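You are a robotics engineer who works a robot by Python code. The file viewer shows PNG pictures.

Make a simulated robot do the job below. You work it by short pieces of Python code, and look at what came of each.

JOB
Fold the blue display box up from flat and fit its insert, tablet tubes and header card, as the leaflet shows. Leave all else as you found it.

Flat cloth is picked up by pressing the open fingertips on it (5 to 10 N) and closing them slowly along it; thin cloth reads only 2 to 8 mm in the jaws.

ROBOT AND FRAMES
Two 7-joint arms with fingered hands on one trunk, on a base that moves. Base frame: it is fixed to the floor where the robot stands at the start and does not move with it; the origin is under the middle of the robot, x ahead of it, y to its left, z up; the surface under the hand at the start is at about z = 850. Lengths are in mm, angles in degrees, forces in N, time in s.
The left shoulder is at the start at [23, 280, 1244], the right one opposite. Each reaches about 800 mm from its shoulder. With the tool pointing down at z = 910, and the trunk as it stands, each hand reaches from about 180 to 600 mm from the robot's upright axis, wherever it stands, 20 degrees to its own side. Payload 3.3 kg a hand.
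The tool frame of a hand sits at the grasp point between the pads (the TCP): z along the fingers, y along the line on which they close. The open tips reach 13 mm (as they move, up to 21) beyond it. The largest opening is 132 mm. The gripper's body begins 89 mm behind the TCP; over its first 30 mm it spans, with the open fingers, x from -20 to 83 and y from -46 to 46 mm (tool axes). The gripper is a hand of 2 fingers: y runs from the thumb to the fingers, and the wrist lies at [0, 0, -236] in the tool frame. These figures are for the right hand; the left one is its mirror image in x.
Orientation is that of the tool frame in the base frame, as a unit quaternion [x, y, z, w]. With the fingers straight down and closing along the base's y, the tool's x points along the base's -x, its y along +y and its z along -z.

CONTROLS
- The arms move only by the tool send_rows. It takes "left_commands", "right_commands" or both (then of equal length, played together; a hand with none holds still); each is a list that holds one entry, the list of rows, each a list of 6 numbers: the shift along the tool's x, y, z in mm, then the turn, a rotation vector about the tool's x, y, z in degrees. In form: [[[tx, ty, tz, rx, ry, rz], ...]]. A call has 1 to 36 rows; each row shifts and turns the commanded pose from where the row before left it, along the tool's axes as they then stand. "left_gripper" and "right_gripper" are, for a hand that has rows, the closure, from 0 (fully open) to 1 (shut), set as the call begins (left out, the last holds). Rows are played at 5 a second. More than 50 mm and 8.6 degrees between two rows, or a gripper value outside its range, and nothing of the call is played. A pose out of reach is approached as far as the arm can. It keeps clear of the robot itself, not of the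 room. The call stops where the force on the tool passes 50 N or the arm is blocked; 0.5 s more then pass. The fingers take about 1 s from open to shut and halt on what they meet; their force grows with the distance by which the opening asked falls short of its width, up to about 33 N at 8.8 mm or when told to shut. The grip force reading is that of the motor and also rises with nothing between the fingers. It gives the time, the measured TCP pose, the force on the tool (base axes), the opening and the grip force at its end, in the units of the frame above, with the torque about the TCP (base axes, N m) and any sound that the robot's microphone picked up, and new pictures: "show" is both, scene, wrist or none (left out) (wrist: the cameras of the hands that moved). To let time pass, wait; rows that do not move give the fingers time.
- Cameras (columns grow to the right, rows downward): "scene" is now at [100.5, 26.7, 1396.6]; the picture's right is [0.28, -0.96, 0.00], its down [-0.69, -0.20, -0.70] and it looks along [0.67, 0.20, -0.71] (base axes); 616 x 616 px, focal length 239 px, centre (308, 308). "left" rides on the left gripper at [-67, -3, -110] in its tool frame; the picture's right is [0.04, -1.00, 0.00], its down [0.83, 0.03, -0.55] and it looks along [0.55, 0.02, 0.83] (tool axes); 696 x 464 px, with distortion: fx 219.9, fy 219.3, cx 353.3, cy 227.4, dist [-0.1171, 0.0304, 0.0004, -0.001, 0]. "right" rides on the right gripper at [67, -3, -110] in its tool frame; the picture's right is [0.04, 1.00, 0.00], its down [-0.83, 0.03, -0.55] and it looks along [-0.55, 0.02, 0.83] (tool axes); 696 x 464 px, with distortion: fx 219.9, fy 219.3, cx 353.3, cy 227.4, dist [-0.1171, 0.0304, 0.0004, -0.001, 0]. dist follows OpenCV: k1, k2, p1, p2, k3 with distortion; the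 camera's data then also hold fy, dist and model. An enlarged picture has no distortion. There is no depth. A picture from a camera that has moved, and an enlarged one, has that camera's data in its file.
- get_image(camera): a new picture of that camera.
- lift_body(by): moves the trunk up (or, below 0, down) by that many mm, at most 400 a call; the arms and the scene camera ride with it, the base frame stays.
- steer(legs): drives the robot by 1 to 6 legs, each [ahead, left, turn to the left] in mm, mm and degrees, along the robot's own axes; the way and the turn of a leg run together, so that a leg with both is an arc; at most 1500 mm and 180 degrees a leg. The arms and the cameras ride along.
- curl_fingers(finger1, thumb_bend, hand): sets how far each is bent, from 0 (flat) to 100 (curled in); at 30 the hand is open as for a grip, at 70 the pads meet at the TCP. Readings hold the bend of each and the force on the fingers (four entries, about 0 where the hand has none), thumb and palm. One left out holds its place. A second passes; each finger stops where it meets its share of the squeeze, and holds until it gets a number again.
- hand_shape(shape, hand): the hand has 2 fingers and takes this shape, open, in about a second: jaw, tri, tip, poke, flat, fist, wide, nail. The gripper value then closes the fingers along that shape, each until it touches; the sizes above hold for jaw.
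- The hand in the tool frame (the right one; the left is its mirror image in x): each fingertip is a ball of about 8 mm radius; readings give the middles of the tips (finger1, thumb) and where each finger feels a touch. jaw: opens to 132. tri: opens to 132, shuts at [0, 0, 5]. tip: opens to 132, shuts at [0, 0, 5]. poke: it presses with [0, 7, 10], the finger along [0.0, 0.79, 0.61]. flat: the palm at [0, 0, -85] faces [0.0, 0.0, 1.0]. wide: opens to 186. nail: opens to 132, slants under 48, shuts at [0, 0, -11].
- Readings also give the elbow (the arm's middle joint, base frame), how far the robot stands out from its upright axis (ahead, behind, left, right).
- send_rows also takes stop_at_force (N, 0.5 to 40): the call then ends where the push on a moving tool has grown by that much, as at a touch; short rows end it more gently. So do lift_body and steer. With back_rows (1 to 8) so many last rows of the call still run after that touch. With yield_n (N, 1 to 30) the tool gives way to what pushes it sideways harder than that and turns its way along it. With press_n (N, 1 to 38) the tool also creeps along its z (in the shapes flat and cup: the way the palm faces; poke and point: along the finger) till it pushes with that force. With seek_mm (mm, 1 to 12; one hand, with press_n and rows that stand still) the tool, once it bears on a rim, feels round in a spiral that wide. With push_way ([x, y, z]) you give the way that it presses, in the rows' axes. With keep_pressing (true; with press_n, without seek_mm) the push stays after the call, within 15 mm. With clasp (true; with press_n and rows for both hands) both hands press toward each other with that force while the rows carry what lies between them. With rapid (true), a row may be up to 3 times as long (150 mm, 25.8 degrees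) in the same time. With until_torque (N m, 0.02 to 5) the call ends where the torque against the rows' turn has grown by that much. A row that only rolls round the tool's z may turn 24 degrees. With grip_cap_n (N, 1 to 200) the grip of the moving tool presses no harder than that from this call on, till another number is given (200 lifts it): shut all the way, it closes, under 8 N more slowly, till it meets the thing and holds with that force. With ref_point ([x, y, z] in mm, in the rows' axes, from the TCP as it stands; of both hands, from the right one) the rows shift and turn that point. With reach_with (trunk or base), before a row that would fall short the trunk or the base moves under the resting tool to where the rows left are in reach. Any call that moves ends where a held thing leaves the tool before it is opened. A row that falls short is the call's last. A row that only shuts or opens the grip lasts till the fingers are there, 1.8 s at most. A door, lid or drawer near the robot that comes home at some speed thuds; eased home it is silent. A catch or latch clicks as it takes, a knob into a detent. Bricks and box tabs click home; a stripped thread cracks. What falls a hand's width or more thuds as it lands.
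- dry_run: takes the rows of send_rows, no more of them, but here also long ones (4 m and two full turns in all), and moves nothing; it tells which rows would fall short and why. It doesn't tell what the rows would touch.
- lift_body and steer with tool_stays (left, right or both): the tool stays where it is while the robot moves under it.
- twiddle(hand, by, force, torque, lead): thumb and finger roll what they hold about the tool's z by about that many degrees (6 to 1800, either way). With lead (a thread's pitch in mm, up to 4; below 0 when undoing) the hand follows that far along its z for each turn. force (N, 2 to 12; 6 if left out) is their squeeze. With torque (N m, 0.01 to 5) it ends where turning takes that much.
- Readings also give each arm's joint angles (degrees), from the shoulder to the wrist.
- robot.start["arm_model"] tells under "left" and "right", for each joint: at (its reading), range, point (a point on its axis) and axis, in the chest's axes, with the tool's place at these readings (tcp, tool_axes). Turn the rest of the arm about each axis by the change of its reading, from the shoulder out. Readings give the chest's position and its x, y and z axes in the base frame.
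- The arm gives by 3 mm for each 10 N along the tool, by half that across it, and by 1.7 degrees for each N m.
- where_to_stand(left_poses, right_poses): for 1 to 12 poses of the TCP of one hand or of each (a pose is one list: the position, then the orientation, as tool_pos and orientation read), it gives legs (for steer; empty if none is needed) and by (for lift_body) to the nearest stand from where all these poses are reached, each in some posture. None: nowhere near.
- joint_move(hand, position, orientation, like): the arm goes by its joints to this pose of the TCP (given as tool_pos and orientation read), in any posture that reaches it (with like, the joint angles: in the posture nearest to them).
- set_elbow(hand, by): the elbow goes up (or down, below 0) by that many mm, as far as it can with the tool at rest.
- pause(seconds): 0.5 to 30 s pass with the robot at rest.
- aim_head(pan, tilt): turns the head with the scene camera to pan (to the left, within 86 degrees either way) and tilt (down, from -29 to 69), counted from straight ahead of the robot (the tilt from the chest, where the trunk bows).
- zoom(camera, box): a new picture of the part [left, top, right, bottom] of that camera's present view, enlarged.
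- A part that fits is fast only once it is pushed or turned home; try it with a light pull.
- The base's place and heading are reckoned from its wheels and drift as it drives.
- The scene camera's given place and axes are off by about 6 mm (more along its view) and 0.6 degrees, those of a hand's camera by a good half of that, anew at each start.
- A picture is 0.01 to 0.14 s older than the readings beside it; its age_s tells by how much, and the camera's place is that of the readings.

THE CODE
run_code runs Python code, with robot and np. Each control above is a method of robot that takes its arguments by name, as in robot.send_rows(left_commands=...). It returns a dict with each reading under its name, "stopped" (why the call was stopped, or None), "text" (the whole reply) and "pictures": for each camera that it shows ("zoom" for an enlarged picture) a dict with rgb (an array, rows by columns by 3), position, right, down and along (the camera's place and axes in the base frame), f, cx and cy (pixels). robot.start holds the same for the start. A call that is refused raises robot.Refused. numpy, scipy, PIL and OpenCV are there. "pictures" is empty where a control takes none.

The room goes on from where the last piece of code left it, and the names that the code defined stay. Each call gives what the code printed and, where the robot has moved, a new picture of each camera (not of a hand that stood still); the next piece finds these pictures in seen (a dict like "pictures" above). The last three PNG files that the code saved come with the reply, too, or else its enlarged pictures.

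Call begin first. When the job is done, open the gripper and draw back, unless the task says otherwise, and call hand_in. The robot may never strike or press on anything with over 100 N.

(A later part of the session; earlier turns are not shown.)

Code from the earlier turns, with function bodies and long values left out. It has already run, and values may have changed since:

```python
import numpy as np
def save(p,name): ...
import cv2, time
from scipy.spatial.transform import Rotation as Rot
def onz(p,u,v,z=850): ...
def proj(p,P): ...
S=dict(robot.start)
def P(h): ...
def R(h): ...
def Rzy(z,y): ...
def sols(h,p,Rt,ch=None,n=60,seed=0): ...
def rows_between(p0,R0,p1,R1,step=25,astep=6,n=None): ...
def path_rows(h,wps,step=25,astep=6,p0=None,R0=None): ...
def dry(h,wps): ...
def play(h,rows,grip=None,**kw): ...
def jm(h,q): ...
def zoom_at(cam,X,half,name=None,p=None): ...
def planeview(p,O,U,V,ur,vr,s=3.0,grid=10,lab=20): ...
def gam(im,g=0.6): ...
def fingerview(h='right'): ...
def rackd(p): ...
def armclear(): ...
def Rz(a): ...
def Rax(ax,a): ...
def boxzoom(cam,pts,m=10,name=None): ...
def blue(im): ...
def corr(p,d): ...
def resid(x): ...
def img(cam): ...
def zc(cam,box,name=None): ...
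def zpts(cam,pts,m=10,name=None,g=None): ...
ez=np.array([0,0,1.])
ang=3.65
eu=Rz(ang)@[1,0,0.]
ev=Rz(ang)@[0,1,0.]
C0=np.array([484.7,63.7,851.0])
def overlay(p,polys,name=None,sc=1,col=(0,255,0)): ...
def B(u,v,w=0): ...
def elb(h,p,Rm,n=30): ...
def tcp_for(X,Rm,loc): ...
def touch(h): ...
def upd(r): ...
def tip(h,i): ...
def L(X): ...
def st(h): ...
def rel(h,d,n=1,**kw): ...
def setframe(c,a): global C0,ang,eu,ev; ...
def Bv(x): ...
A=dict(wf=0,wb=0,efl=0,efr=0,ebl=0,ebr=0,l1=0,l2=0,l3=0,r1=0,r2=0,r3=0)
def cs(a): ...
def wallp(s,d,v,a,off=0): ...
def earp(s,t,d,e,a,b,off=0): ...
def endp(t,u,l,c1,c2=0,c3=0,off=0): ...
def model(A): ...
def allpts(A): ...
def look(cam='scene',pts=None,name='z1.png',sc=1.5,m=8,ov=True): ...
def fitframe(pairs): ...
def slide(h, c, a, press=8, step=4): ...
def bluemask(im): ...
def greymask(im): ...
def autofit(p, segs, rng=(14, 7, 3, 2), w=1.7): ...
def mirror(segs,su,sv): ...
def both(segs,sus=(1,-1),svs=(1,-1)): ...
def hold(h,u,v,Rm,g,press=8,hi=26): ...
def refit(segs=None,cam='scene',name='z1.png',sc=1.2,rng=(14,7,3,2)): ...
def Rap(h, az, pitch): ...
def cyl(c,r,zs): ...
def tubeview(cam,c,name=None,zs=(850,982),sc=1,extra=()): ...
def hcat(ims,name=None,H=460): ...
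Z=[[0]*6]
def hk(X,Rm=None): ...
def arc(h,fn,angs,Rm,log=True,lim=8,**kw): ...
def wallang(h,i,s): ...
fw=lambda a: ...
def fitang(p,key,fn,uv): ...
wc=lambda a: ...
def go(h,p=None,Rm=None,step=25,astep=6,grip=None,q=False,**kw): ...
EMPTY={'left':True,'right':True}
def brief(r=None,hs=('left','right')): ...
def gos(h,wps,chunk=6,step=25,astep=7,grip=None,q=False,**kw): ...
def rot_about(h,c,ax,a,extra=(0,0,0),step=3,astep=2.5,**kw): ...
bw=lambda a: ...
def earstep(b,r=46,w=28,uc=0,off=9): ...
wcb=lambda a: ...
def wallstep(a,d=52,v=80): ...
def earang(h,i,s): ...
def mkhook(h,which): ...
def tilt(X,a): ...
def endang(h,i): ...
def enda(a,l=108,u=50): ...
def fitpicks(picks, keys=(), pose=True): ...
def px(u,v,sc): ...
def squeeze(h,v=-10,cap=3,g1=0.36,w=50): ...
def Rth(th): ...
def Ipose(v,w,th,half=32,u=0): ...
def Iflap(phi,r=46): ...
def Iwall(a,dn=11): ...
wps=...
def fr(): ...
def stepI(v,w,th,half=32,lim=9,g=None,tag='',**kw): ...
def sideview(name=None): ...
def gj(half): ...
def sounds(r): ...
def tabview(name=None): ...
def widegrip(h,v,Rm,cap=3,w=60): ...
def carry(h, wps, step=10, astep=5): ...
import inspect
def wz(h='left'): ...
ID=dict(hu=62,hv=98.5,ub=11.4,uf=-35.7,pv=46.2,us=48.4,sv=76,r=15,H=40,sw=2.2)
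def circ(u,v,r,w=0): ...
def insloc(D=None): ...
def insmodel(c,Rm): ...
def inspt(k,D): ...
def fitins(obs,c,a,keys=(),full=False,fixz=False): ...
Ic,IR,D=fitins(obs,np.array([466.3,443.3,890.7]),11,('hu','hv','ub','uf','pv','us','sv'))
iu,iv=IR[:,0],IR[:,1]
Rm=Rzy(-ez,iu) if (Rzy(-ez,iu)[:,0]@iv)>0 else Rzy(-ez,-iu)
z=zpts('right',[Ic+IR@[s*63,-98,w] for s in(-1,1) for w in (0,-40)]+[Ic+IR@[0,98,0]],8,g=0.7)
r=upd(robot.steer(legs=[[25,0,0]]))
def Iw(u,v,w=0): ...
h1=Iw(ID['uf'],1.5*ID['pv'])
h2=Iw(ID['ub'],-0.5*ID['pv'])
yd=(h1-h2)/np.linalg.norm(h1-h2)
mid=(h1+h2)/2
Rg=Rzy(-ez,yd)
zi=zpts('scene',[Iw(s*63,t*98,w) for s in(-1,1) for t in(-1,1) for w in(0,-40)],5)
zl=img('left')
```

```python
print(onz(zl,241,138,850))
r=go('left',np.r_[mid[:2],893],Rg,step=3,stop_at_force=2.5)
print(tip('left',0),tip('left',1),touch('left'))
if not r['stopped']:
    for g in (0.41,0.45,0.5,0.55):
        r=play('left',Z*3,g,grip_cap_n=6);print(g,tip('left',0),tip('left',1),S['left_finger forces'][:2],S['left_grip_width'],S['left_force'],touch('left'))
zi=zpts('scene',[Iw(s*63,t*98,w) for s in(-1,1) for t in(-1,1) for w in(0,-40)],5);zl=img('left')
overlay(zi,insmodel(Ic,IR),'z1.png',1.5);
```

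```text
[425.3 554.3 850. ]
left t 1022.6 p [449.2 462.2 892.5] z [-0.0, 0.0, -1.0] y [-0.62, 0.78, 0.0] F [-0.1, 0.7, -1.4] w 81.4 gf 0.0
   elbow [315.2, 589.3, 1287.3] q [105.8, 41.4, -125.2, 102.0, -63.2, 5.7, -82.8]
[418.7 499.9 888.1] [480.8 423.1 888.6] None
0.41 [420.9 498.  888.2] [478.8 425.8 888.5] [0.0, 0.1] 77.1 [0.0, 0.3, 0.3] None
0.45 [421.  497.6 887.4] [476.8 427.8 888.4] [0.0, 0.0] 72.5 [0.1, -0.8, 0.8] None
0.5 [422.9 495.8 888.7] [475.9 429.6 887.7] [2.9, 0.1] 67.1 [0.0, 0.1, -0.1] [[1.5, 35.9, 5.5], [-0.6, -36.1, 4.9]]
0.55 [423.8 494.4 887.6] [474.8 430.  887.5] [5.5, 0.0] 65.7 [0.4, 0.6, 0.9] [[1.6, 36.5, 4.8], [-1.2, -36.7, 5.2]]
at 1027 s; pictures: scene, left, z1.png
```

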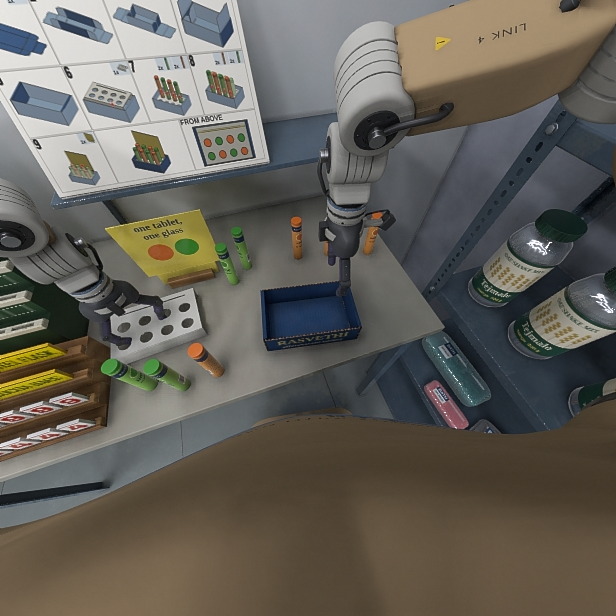

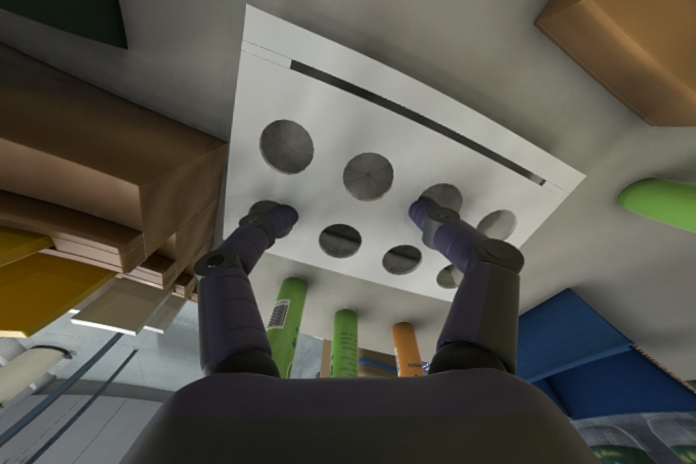

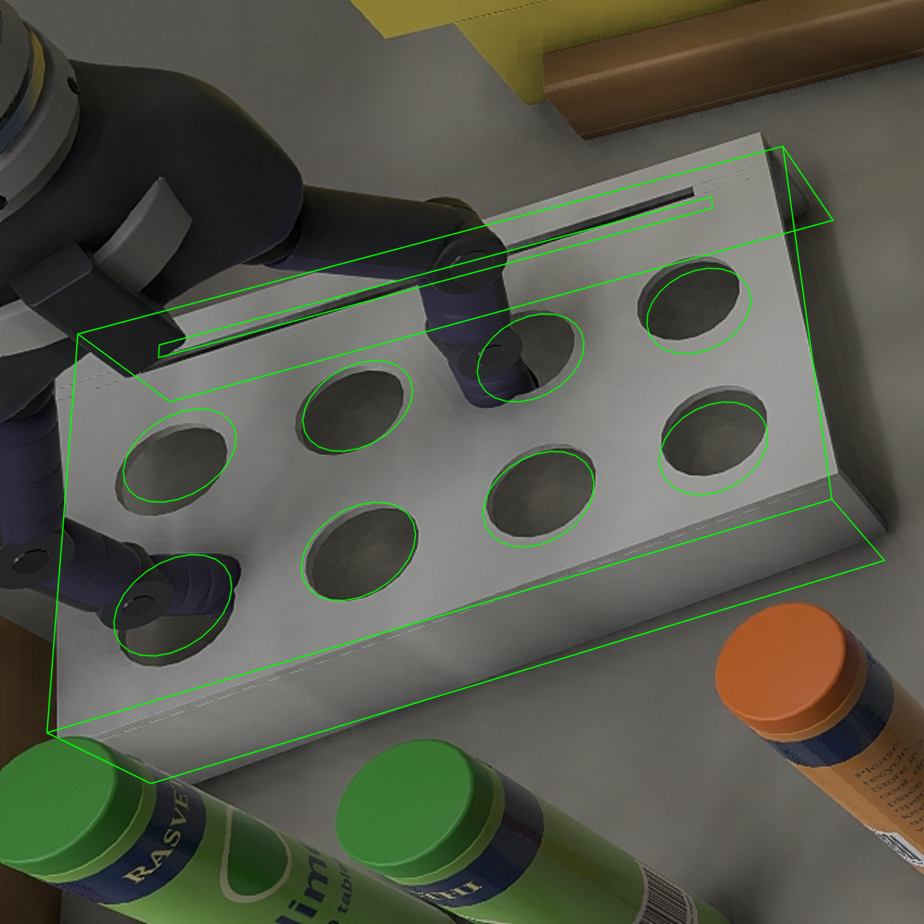

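```python
EMPTY['left']=False
r=play('left',Z*3,0.62,grip_cap_n=8);print(S['left_finger forces'],S['left_grip_width'],touch('left'))
r=go('left',P('left')+[0,0,20],step=4);print(S['left_finger forces'],S['left_grip_width'],touch('left'))
zi=zpts('scene',[Iw(s*70,t*105,w) for s in(-1,1) for t in(-1,1) for w in(25,-40)],5);zl=img('left')
save(zi,'z1.png');overlay(zl,[],'z2.png',2);
```

```text
[7.7, 0.0, 0.0, 0.0, 8.1, 0.0] 65.1 [[1.0, 35.8, 4.9], [-1.1, -35.8, 5.4]]
left t 1028.9 p [449.2 463.  913.6] z [-0.0, 0.0, -1.0] y [-0.62, 0.78, 0.0] F [0.3, -0.1, -0.1] w 65.1 gf 8.0
   elbow [313.7, 592.7, 1299.7] q [108.7, 42.1, -124.2, 103.3, -65.6, 7.7, -82.4]
[7.7, 0.0, 0.0, 0.0, 8.3, 0.0] 65.1 [[1.1, 35.4, 5.2], [-2.0, -35.8, 5.0]]
at 1029 s; pictures: scene, left, z1.png, z2.png
```

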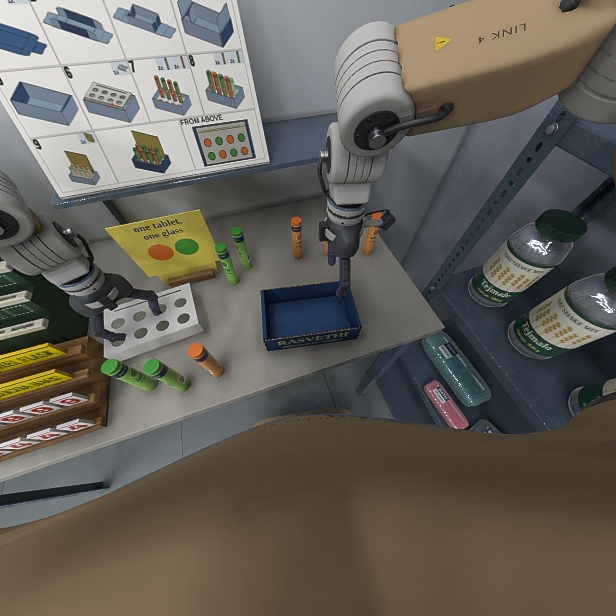

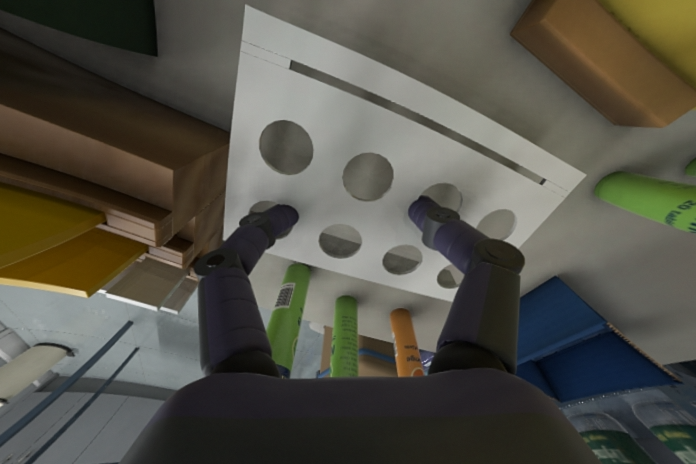

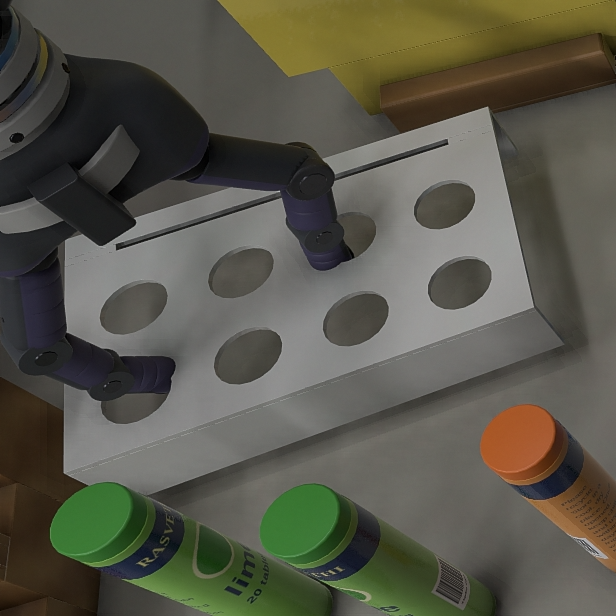

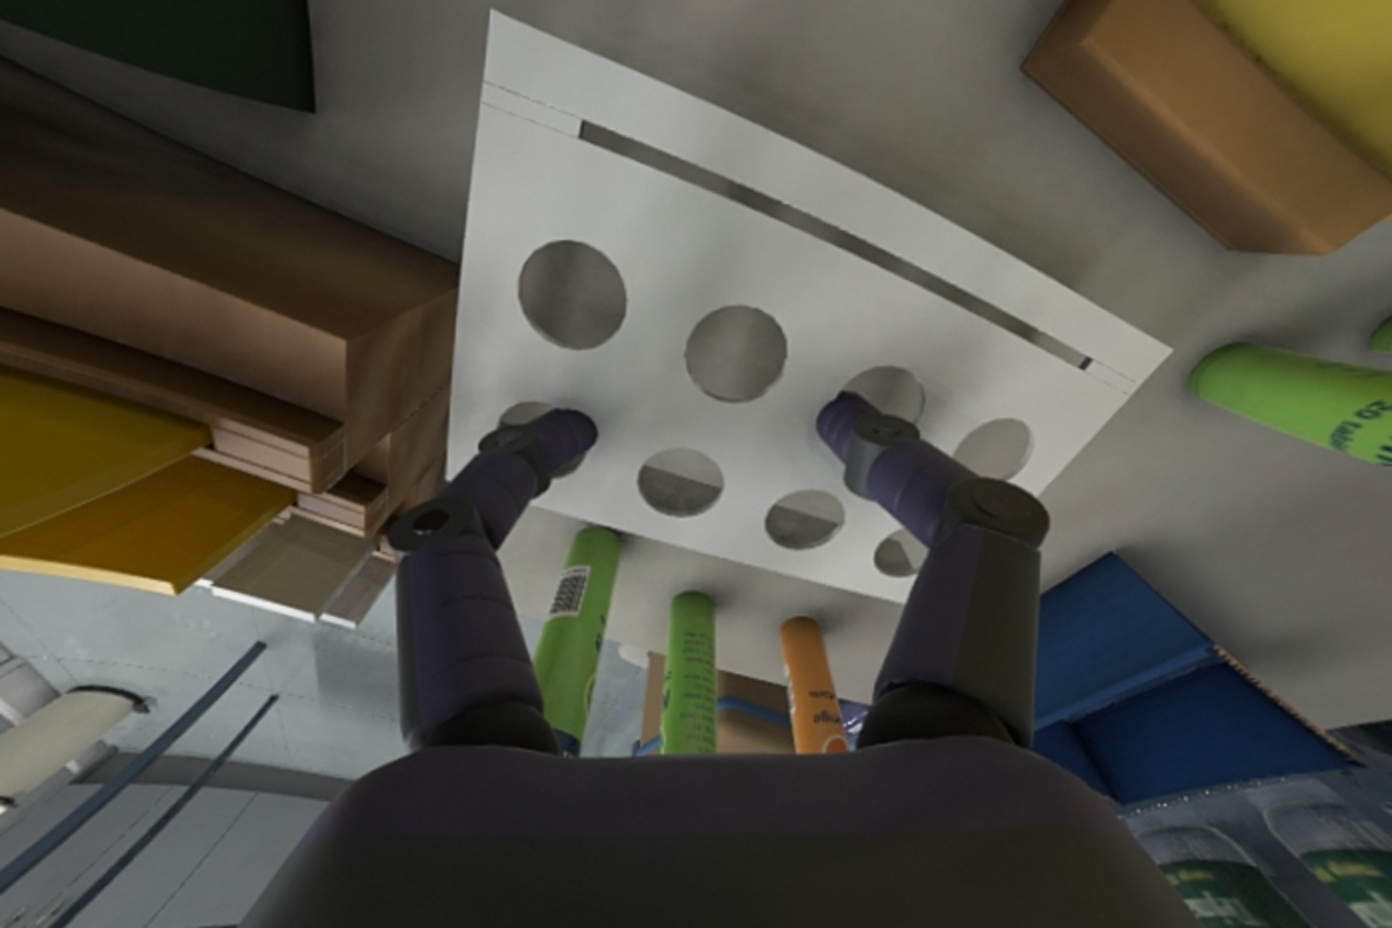

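```python
obs=[(zl,k,px(*v,2)) for k,v in {'BL':(490,9),'BR':(1173,349),'sL':(581,129),'sR':(1087,364),'b1':(572.5,294.5),'b2':(736,353.5),'f2':(680.5,482),'f3':(805,519)}.items()]
obs+=[(zi,k,v) for k,v in {'BR':(488,107.5),'FR':(533,306),'FL':(64,473),'sL':(117,247),'sR':(448,142),'b1':(133.5,307),'b2':(241,272),'b4':(444.5,204),'f2':(248,355),'f3':(355.5,318),'f4':(459.5,282.5),'FRb':(564,347)}.items()]
Ic2,IR2,_=fitins(obs,Ic+[0,0,20],16,full=True)
Ih=(R('left').T@(Ic2-P('left')),R('left').T@IR2);print(Ih)
bp=[B(s*70,t*112,w) for s in(-1,1) for t in(-1,1) for w in(0,66)]
za=zpts('scene',bp,3,g=0.6);zb=zpts('right',bp,3,g=0.6)
overlay(za,model(A),'z1.png',1.6);overlay(zb,model(A),'z2.png',1.6);
```

```text
[467.3 445.4 910.7] ang 15.25 tilt -0.14 0.33 {} res 0.28 max 0.80
(array([ -3.2, -25. ,   2.8]), array([[-0.9, -0.4, -0. ],
       [-0.4,  0.9,  0. ],
       [ 0. ,  0. , -1. ]]))
at 1029 s; pictures: z1.png, z2.png
```

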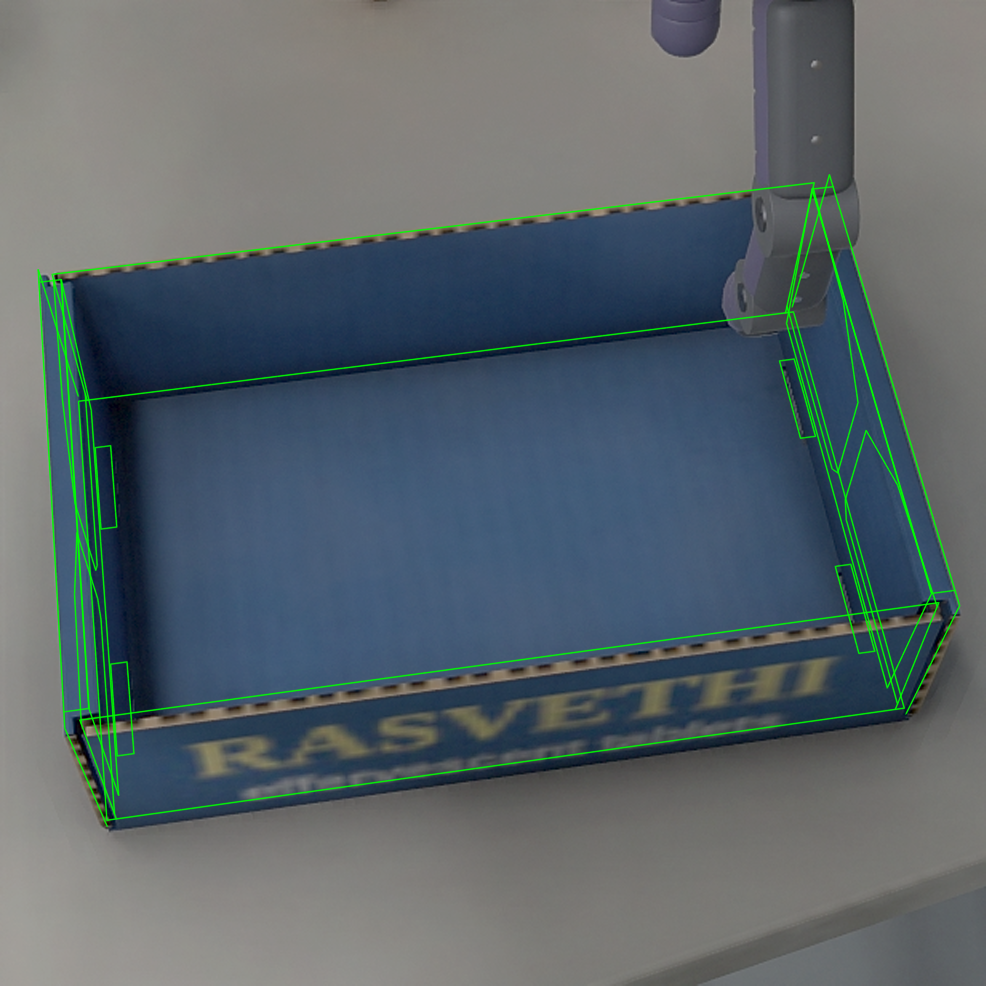

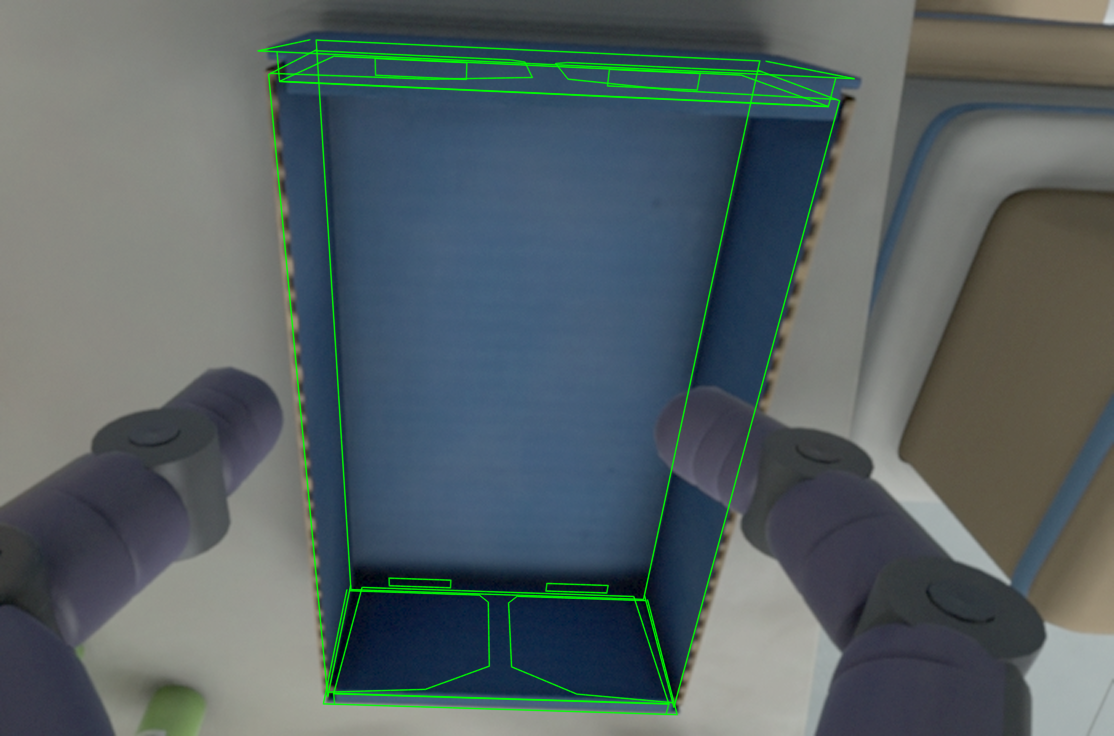

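```python
sc=1.6
pk=[(za,px(57,277,sc),lambda A:wallp(1,63.5,106,A['wb'])),
(za,px(86,730,sc),lambda A:wallp(-1,63.5,106,A['wf'])),
(za,px(941,614,sc),lambda A:wallp(-1,63.5,-106,A['wf'])),
(za,px(112,826,sc),lambda A:wallp(-1,0,106,A['wf'])),
(za,px(906,714,sc),lambda A:wallp(-1,0,-106,A['wf'])),
(zb,px(272,70,sc),lambda A:wallp(1,63.5,-106,A['wb'])),
(zb,px(849,98,sc),lambda A:wallp(-1,63.5,-106,A['wf'])),
(zb,px(326,700,sc),lambda A:wallp(1,63.5,106,A['wb'])),
(zb,px(680,712,sc),lambda A:wallp(-1,63.5,106,A['wf']))]
fitpicks(pk,('wf','wb'))
def rect(p,w,ur,vr,s=5,grid=True,fr_=None):
    # plane view in the box frame at height w: picture right = -v, up = +u
    F=fr_ or B
    us=np.arange(ur[1],ur[0],-1/s);vs=np.arange(vr[1],vr[0],-1/s)
    o=F(0,0,w);a=F(1,0,w)-o;b=F(0,1,w)-o
    X=o+us[:,None,None]*a+vs[None,:,None]*b
    uv=proj(p,X.reshape(-1,3)).reshape(len(us),len(vs),2).astype(np.float32)
    im=cv2.remap(p['rgb'],uv[...,0],uv[...,1],cv2.INTER_CUBIC)
    def dr(poly,col=(0,255,0)):
        q=np.array([[(vr[1]-x[1])*s,(ur[1]-x[0])*s] for x in poly]);cv2.polylines(im,[np.round(q*16).astype(np.int32)],False,col,1,cv2.LINE_AA,4)
    return im,dr
ims=[]
for p in(za,zb):
    im,dr=rect(p,65,(-80,80),(-120,120),4)
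    dr([(-62.6,-97.8),(62.6,-97.8),(62.6,97.8),(-62.6,97.8),(-62.6,-97.8)]);ims.append(im)
save(np.vstack(ims),'z1.png')
```

```text
[434.   80.7 851. ] 0.01 {'wf': 89.5, 'wb': 88.6} res [1.  1.1 0.7 1.5 2.2 0.4 0.6 1.9 2.1]
at 1029 s; pictures: z1.png
```

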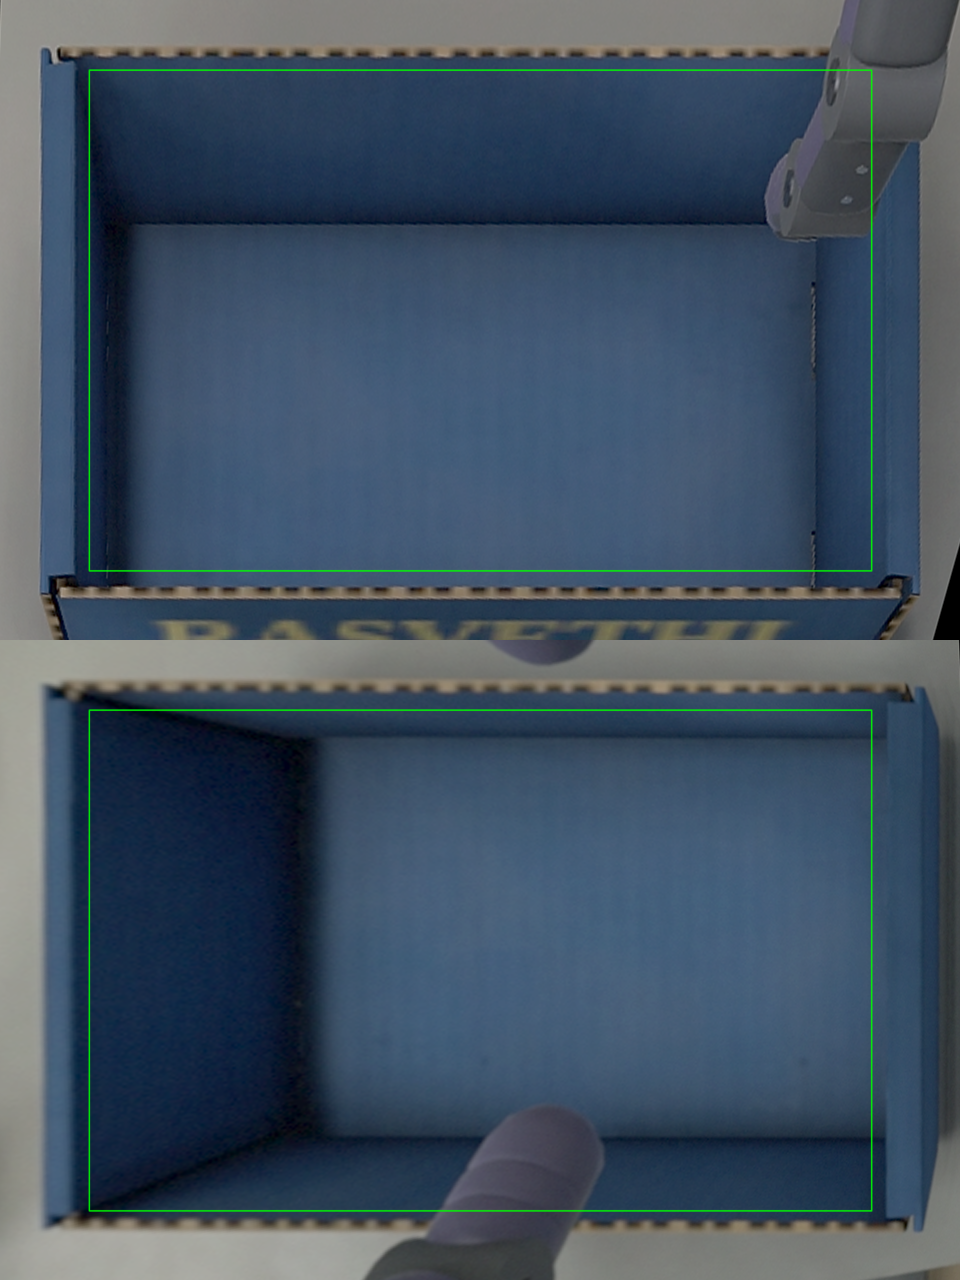

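```python
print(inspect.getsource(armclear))
gos('right',[(np.r_[335,-10,1000],Rzy(-ez,-eu))],chunk=2,astep=8)
def inspose(c,Rm):
    Rt=Rm@Ih[1].T;return (c-Rt@Ih[0],Rt)
Rb=np.c_[eu,ev,ez]
wps=[inspose(Ic2+[5,-8,15],IR2),inspose(np.r_[470,420,975],Rz(12)),inspose(np.r_[460,300,975],Rz(5)),inspose(B(0,0,124),Rb),inspose(B(0,0,114),Rb)]
dry('left',wps+[inspose(B(0,0,40),Rb)])
```

```text
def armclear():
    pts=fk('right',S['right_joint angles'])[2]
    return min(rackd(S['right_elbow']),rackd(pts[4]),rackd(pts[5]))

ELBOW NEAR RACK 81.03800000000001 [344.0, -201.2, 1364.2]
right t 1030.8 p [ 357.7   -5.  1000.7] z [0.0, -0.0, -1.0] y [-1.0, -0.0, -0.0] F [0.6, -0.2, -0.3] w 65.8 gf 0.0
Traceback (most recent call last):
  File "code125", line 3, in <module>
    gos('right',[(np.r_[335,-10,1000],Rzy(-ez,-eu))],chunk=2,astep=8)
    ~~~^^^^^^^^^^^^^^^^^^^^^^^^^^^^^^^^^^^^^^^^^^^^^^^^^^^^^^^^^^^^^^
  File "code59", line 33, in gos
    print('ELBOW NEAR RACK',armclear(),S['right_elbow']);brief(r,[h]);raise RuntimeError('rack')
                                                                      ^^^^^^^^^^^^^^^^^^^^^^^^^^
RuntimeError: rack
at 1031 s; pictures: scene, right
```

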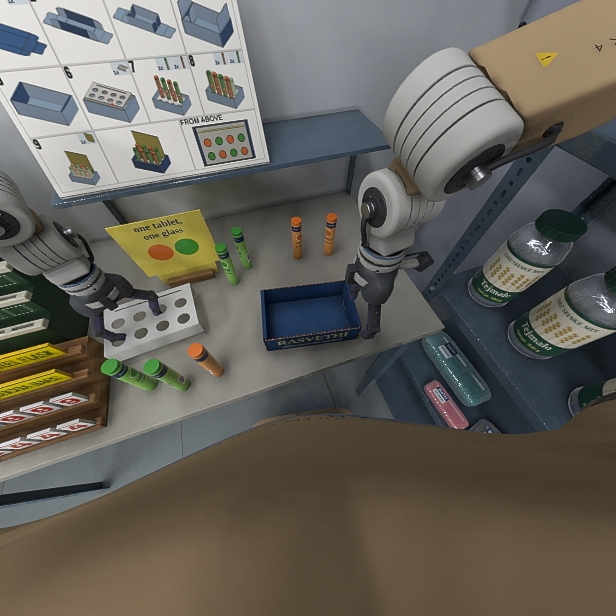

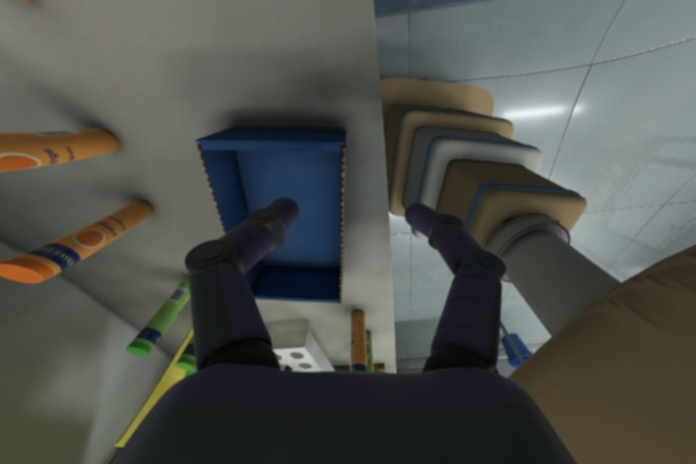

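```python
wr=np.r_[350,3,1236.];zz=np.r_[-0.08,-0.2,-1];zz/=np.linalg.norm(zz)
r=go('right',wr+236*zz,Rzy(zz,-eu),grip=0.8,step=12);print(armclear())
def inspose(c,Rm):
    Rt=Rm@Ih[1].T;return (c-Rt@Ih[0],Rt)
Rb=np.c_[eu,ev,ez]
wps=[inspose(Ic2+[5,-8,15],IR2),inspose(np.r_[470,420,970],Rz(12)),inspose(np.r_[460,300,970],Rz(5)),inspose(B(0,0,118),Rb)]
dry('left',wps+[inspose(B(0,0,40),Rb)])
```

```text
right t 1032.1 p [ 332.7  -41.3 1004.6] z [-0.08, -0.2, -0.98] y [-1.0, 0.02, 0.08] F [-0.6, -0.8, 0.0] w 22.2 gf 0.0
   elbow [336.0, -176.3, 1390.9] q [122.6, 10.7, -111.1, 124.9, -69.8, 25.8, 19.8]
106.9245
left hand would fall short: row 4, 5 (row 4: the arm would meet the robot's body; short by 18.0 mm and 0.0 degrees; the last pose is in reach with the trunk moved by -400.0 mm; with reach_with the robot looks for a place from which the rows are in reach)
left fingertips at the last pose, as now bent (base frame): [[404.0, 139.0, 890.0], [436.0, 64.0, 891.0]]
at 1032 s; pictures: scene, right
```

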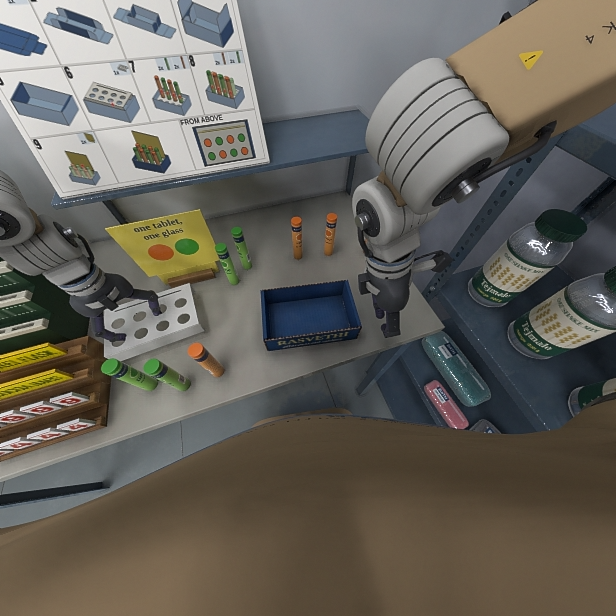

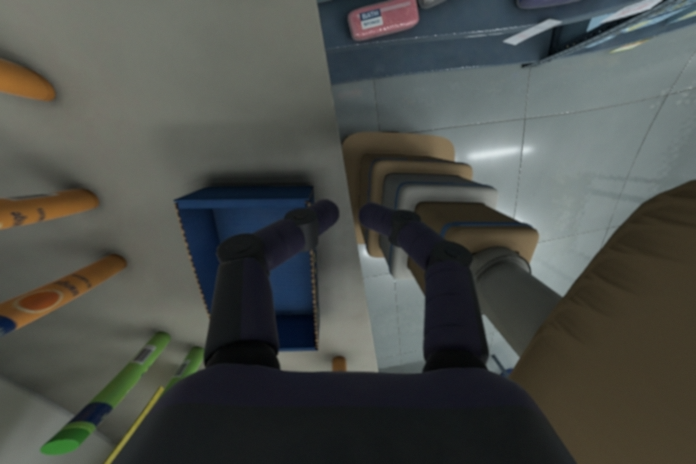

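```python
Rm=Rzy(-ez,-eu)
gos('right',[(np.r_[390,20,1000],Rm),(B(0,-20,130),Rm)],chunk=3,astep=8)
upd(robot.hand_shape(shape='wide',hand='right'));play('right',Z*4,0.1)
widegrip('right',-20,Rm)
EMPTY['right']=False
carry('right',[((445,118),0)])
EMPTY['right']=True
play('right',Z*3,0.24);play('right',Z*3,0.1,grip_cap_n=200);st('right')
go('right',P('right')+[0,0,70],step=10,q=True)
upd(robot.hand_shape(shape='jaw',hand='right'))
gos('right',[(np.r_[420,10,990],Rm)],grip=0.3,chunk=2,astep=8)
bp=[B(s*70,t*112,w) for s in(-1,1) for t in(-1,1) for w in(0,66)]
za=zpts('scene',bp,3,g=0.6);zb=zpts('right',bp,3,g=0.6)
def chk(ps,w=65,name='z1.png'):
    ims=[]
    for p in ps:
        im,dr=rect(p,w,(-80,80),(-120,120),4)
        dr([(-62.6,-97.8),(62.6,-97.8),(62.6,97.8),(-62.6,97.8),(-62.6,-97.8)]);ims.append(im)
    save(np.vstack(ims),name)
chk((za,zb));print(C0,ang)
```

```text
right t 1035.0 p [433.2  62.  981.4] z [-0.0, 0.0, -1.0] y [-1.0, 0.0, 0.0] F [0.8, -1.1, 0.0] w 25.9 gf 0.1
   elbow [356.7, -122.3, 1352.4] rack 157 q [115.1, 0.8, -113.8, 94.7, -64.5, 22.1, 3.9]
right tips [-72.8 -20.7  54.9] [ 75.3 -19.8  54.3] F [ 1.  -0.6  1.9] ff 3.7 4.1 touch [[0.8, 67.1, -3.2], [-0.1, -66.5, -3.5]]
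right tips [-73.3 -19.9  56.2] [ 75.3 -19.8  55. ] F [0.4 0.1 2.3] ff 4.0 3.7 touch [[0.0, 66.7, -3.4], [0.4, -67.1, -3.3]]
right tips [-90.  -20.9  66.1] [ 93.7 -20.7  67.3] F [-0.1 -0.4 -0.6] ff 0.0 0.0 touch None
right t 1053.4 p [419.8   8.4 989.9] z [0.0, 0.0, -1.0] y [-1.0, 0.0, 0.0] F [0.3, -0.5, 0.5] w 88.2 gf 0.1
   elbow [350.9, -180.1, 1364.0] rack 101 q [117.4, 11.2, -113.6, 106.7, -65.2, 19.7, 4.4]
[444.  140.5 851. ] 0.013671443936502714
at 1053 s; pictures: scene, right, z1.png
```

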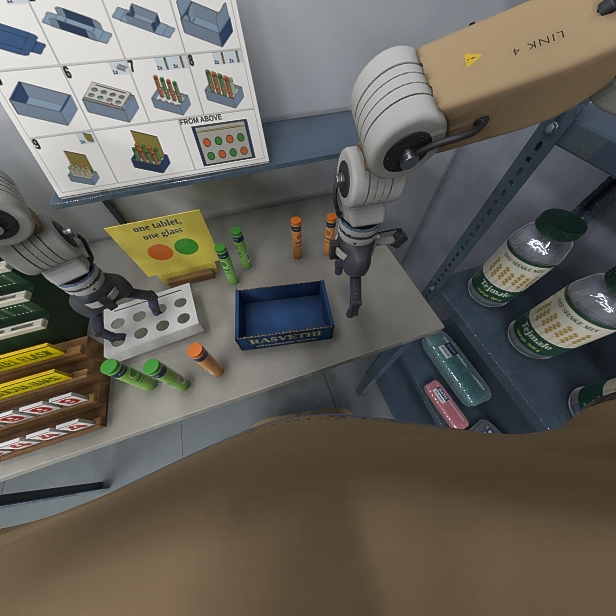

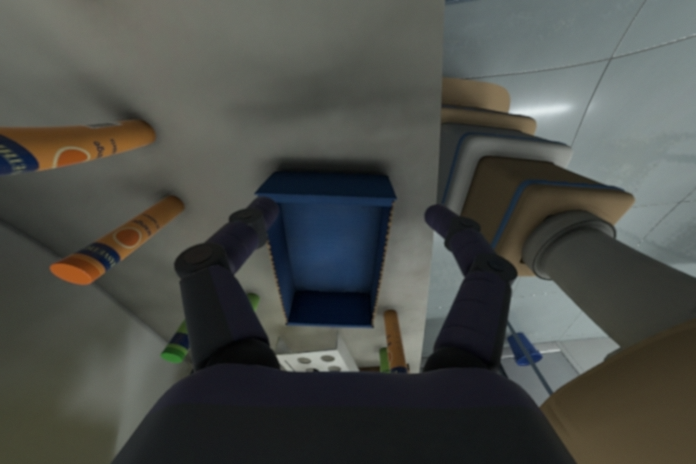

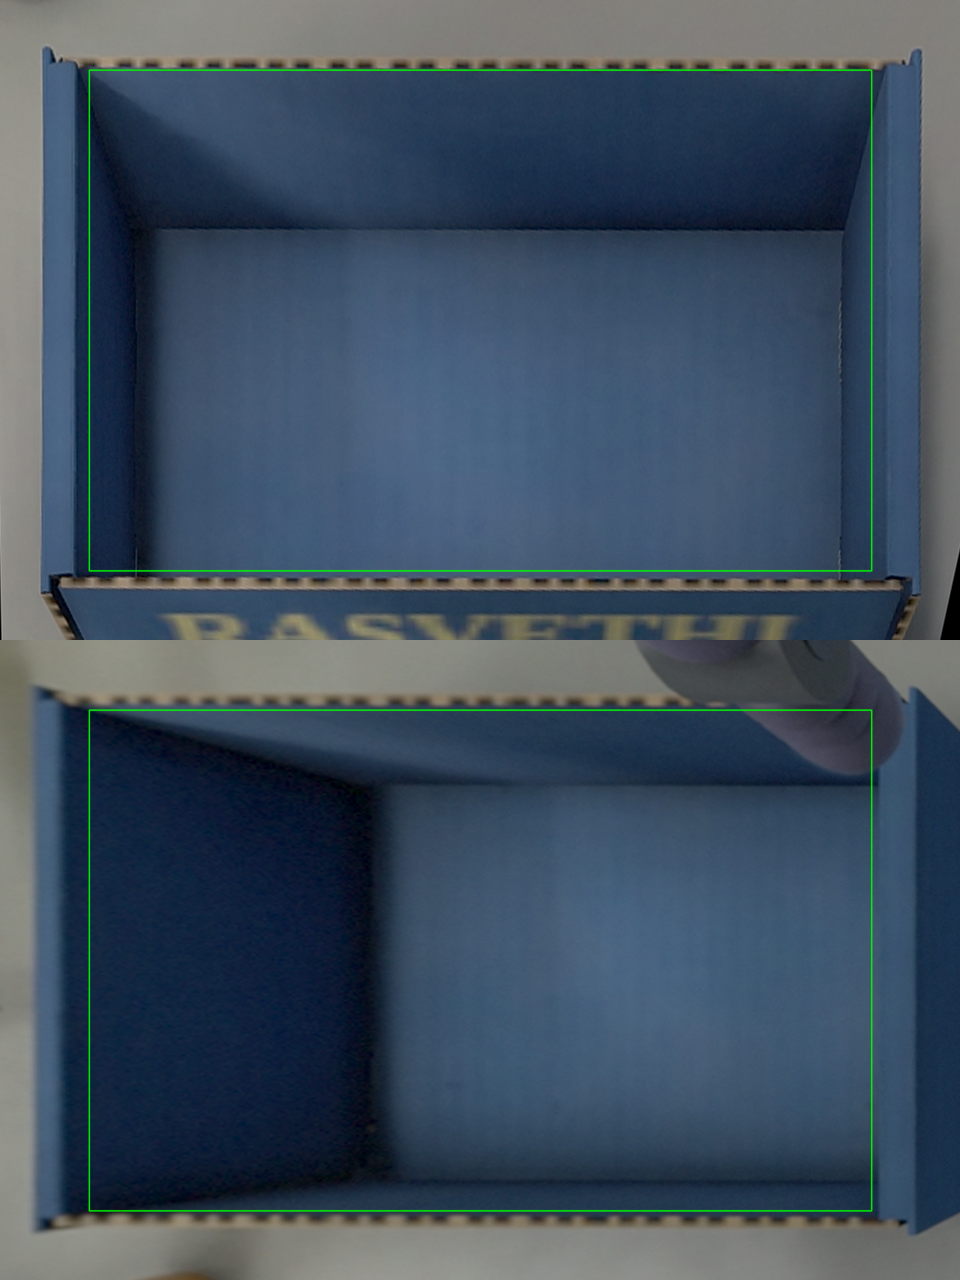

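```python
gos('right',[(B(0,-30,120),Rm)],grip=gj(50),chunk=3,q=True)
go('right',B(0,-30,66),Rm,step=10,q=True);st('right')
for hf in (54,57,60,62):
    play('right',Z*4,gj(hf));st('right')
za=zpts('scene',bp,3,g=0.6);zb=zpts('right',bp,3,g=0.6);chk((za,zb))
```

```text
right tips [-49.9 -30.7  61. ] [ 48.8 -31.1  61.3] F [0.  0.3 0.1] ff 0.0 0.0 touch None
right tips [-53.4 -30.4  60.8] [ 53.2 -30.3  60.9] F [ 0.3 -0.2 -0.3] ff 0.0 0.0 touch None
right tips [-56.  -30.5  60.5] [ 55.4 -29.9  61.2] F [ 0.6 -0.1  1.5] ff 2.6 2.7 touch [[0.1, 64.3, 2.3], [-0.1, -64.9, 3.7]]
right tips [-56.6 -30.8  59.7] [ 58.  -30.5  60.5] F [-0.4  0.7  0.2] ff 0.0 0.1 touch None
right tips [-62.  -31.   60.8] [ 61.6 -29.9  60.4] F [0.9 0.8 0.2] ff 0.0 0.2 touch None
at 1063 s; pictures: scene, right, z1.png
```

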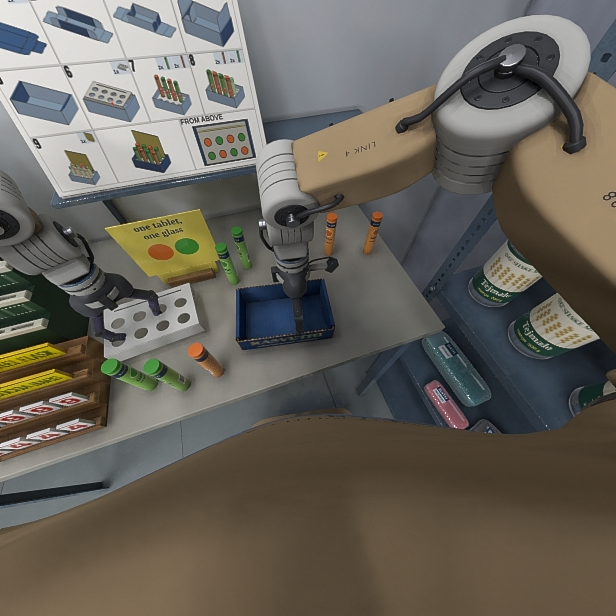

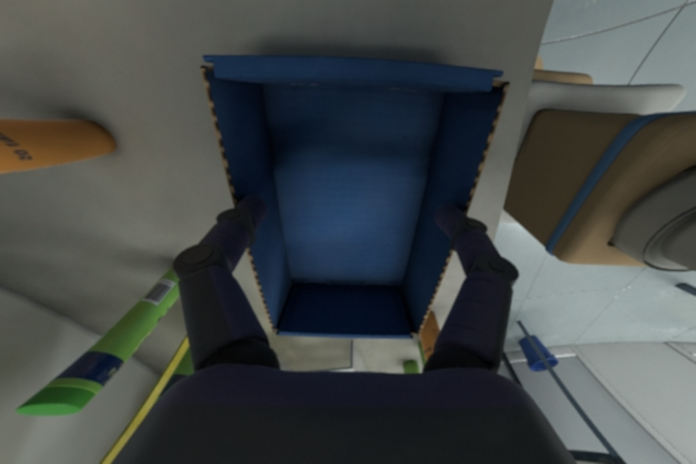

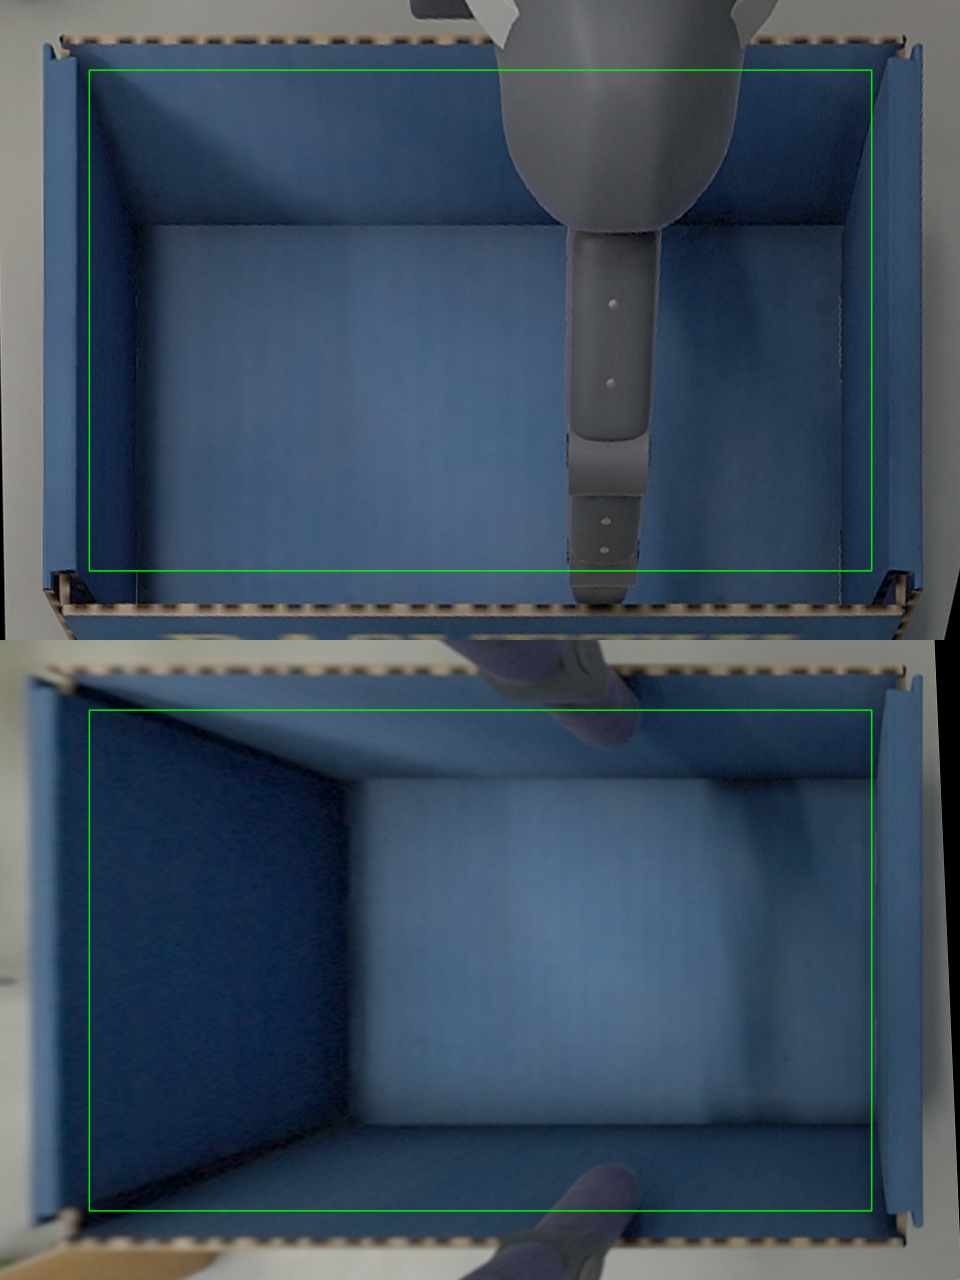

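```python
play('right',Z*3,gj(52))
go('right',B(0,-30,120),Rm,step=12,q=True)
gos('right',[(np.r_[420,10,1000],Rm)],grip=0.2,chunk=2,astep=8)
setframe(C0+[0.5,-0.3,0],ang)
A['wf']=85.5;A['wb']=86.5
Rb=np.c_[eu,ev,ez]
wps=[inspose(Ic2+[5,-8,15],IR2),inspose(np.r_[470,420,970],Rz(12)),inspose(np.r_[460,300,970],Rz(5)),inspose(B(0,0,118),Rb)]
dry('left',wps+[inspose(B(0,0,40),Rb)])
```

```text
right t 1067.8 p [ 419.5    9.6 1001.2] z [0.0, 0.0, -1.0] y [-1.0, 0.0, 0.0] F [-0.6, -0.5, 0.0] w 105.5 gf 0.1
   elbow [348.1, -178.3, 1366.3] rack 103 q [118.4, 11.2, -112.1, 106.3, -66.8, 21.3, 4.2]
every row is in reach
left fingertips at the last pose, as now bent (base frame): [[415.0, 201.0, 890.0], [447.0, 125.0, 890.0]]
at 1068 s; pictures: scene, right
```

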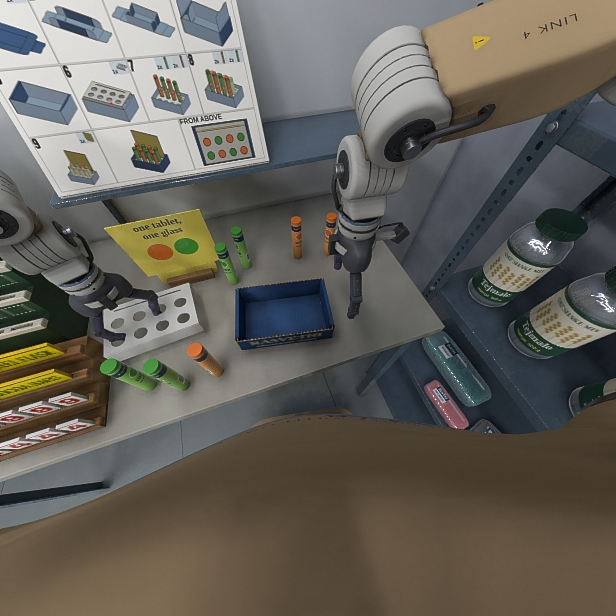

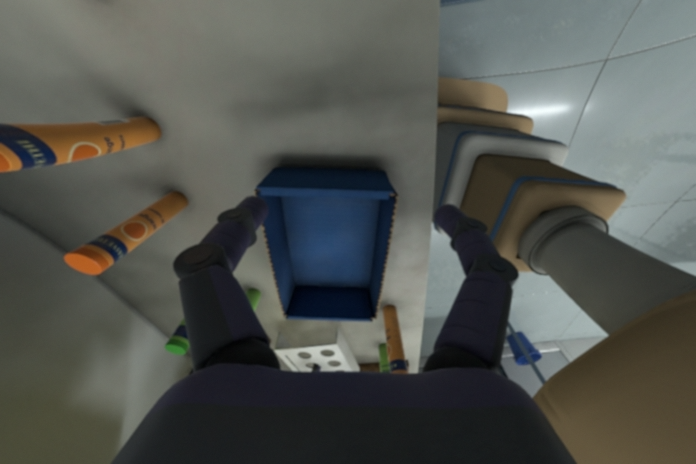

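```python
gos('left',wps+[inspose(B(0,0,110),Rb)],step=14,astep=4)
def insnow(): return P('left')+R('left')@Ih[0],R('left')@Ih[1]
c,Rm_=insnow();print(L(c),Rot.from_matrix(Rb.T@Rm_).as_rotvec(degrees=True))
bp2=[B(s*70,t*112,w) for s in(-1,1) for t in(-1,1) for w in(0,115)]
za=zpts('scene',bp2,3,g=0.7);zb=zpts('right',bp2,3,g=0.7)
overlay(za,insmodel(*insnow())+model(A)[:1]+model(A)[5:6]+model(A)[8:9],'z1.png',1.6);overlay(zb,insmodel(*insnow()),'z2.png',1.6);
```

```text
left t 1074.5 p [430.7 162.  966.5] z [0.0, -0.0, -1.0] y [-0.39, 0.92, -0.0] F [0.8, -1.3, -0.5] w 64.5 gf 8.2
   elbow [358.2, 353.6, 1325.1] rack 105 q [109.1, -6.6, -109.1, 85.4, -70.0, 19.3, -64.5]
[ -1.1  -0.  112.8] [-0.5  0.2 -0.3]
at 1074 s; pictures: scene, left, z1.png, z2.png
```

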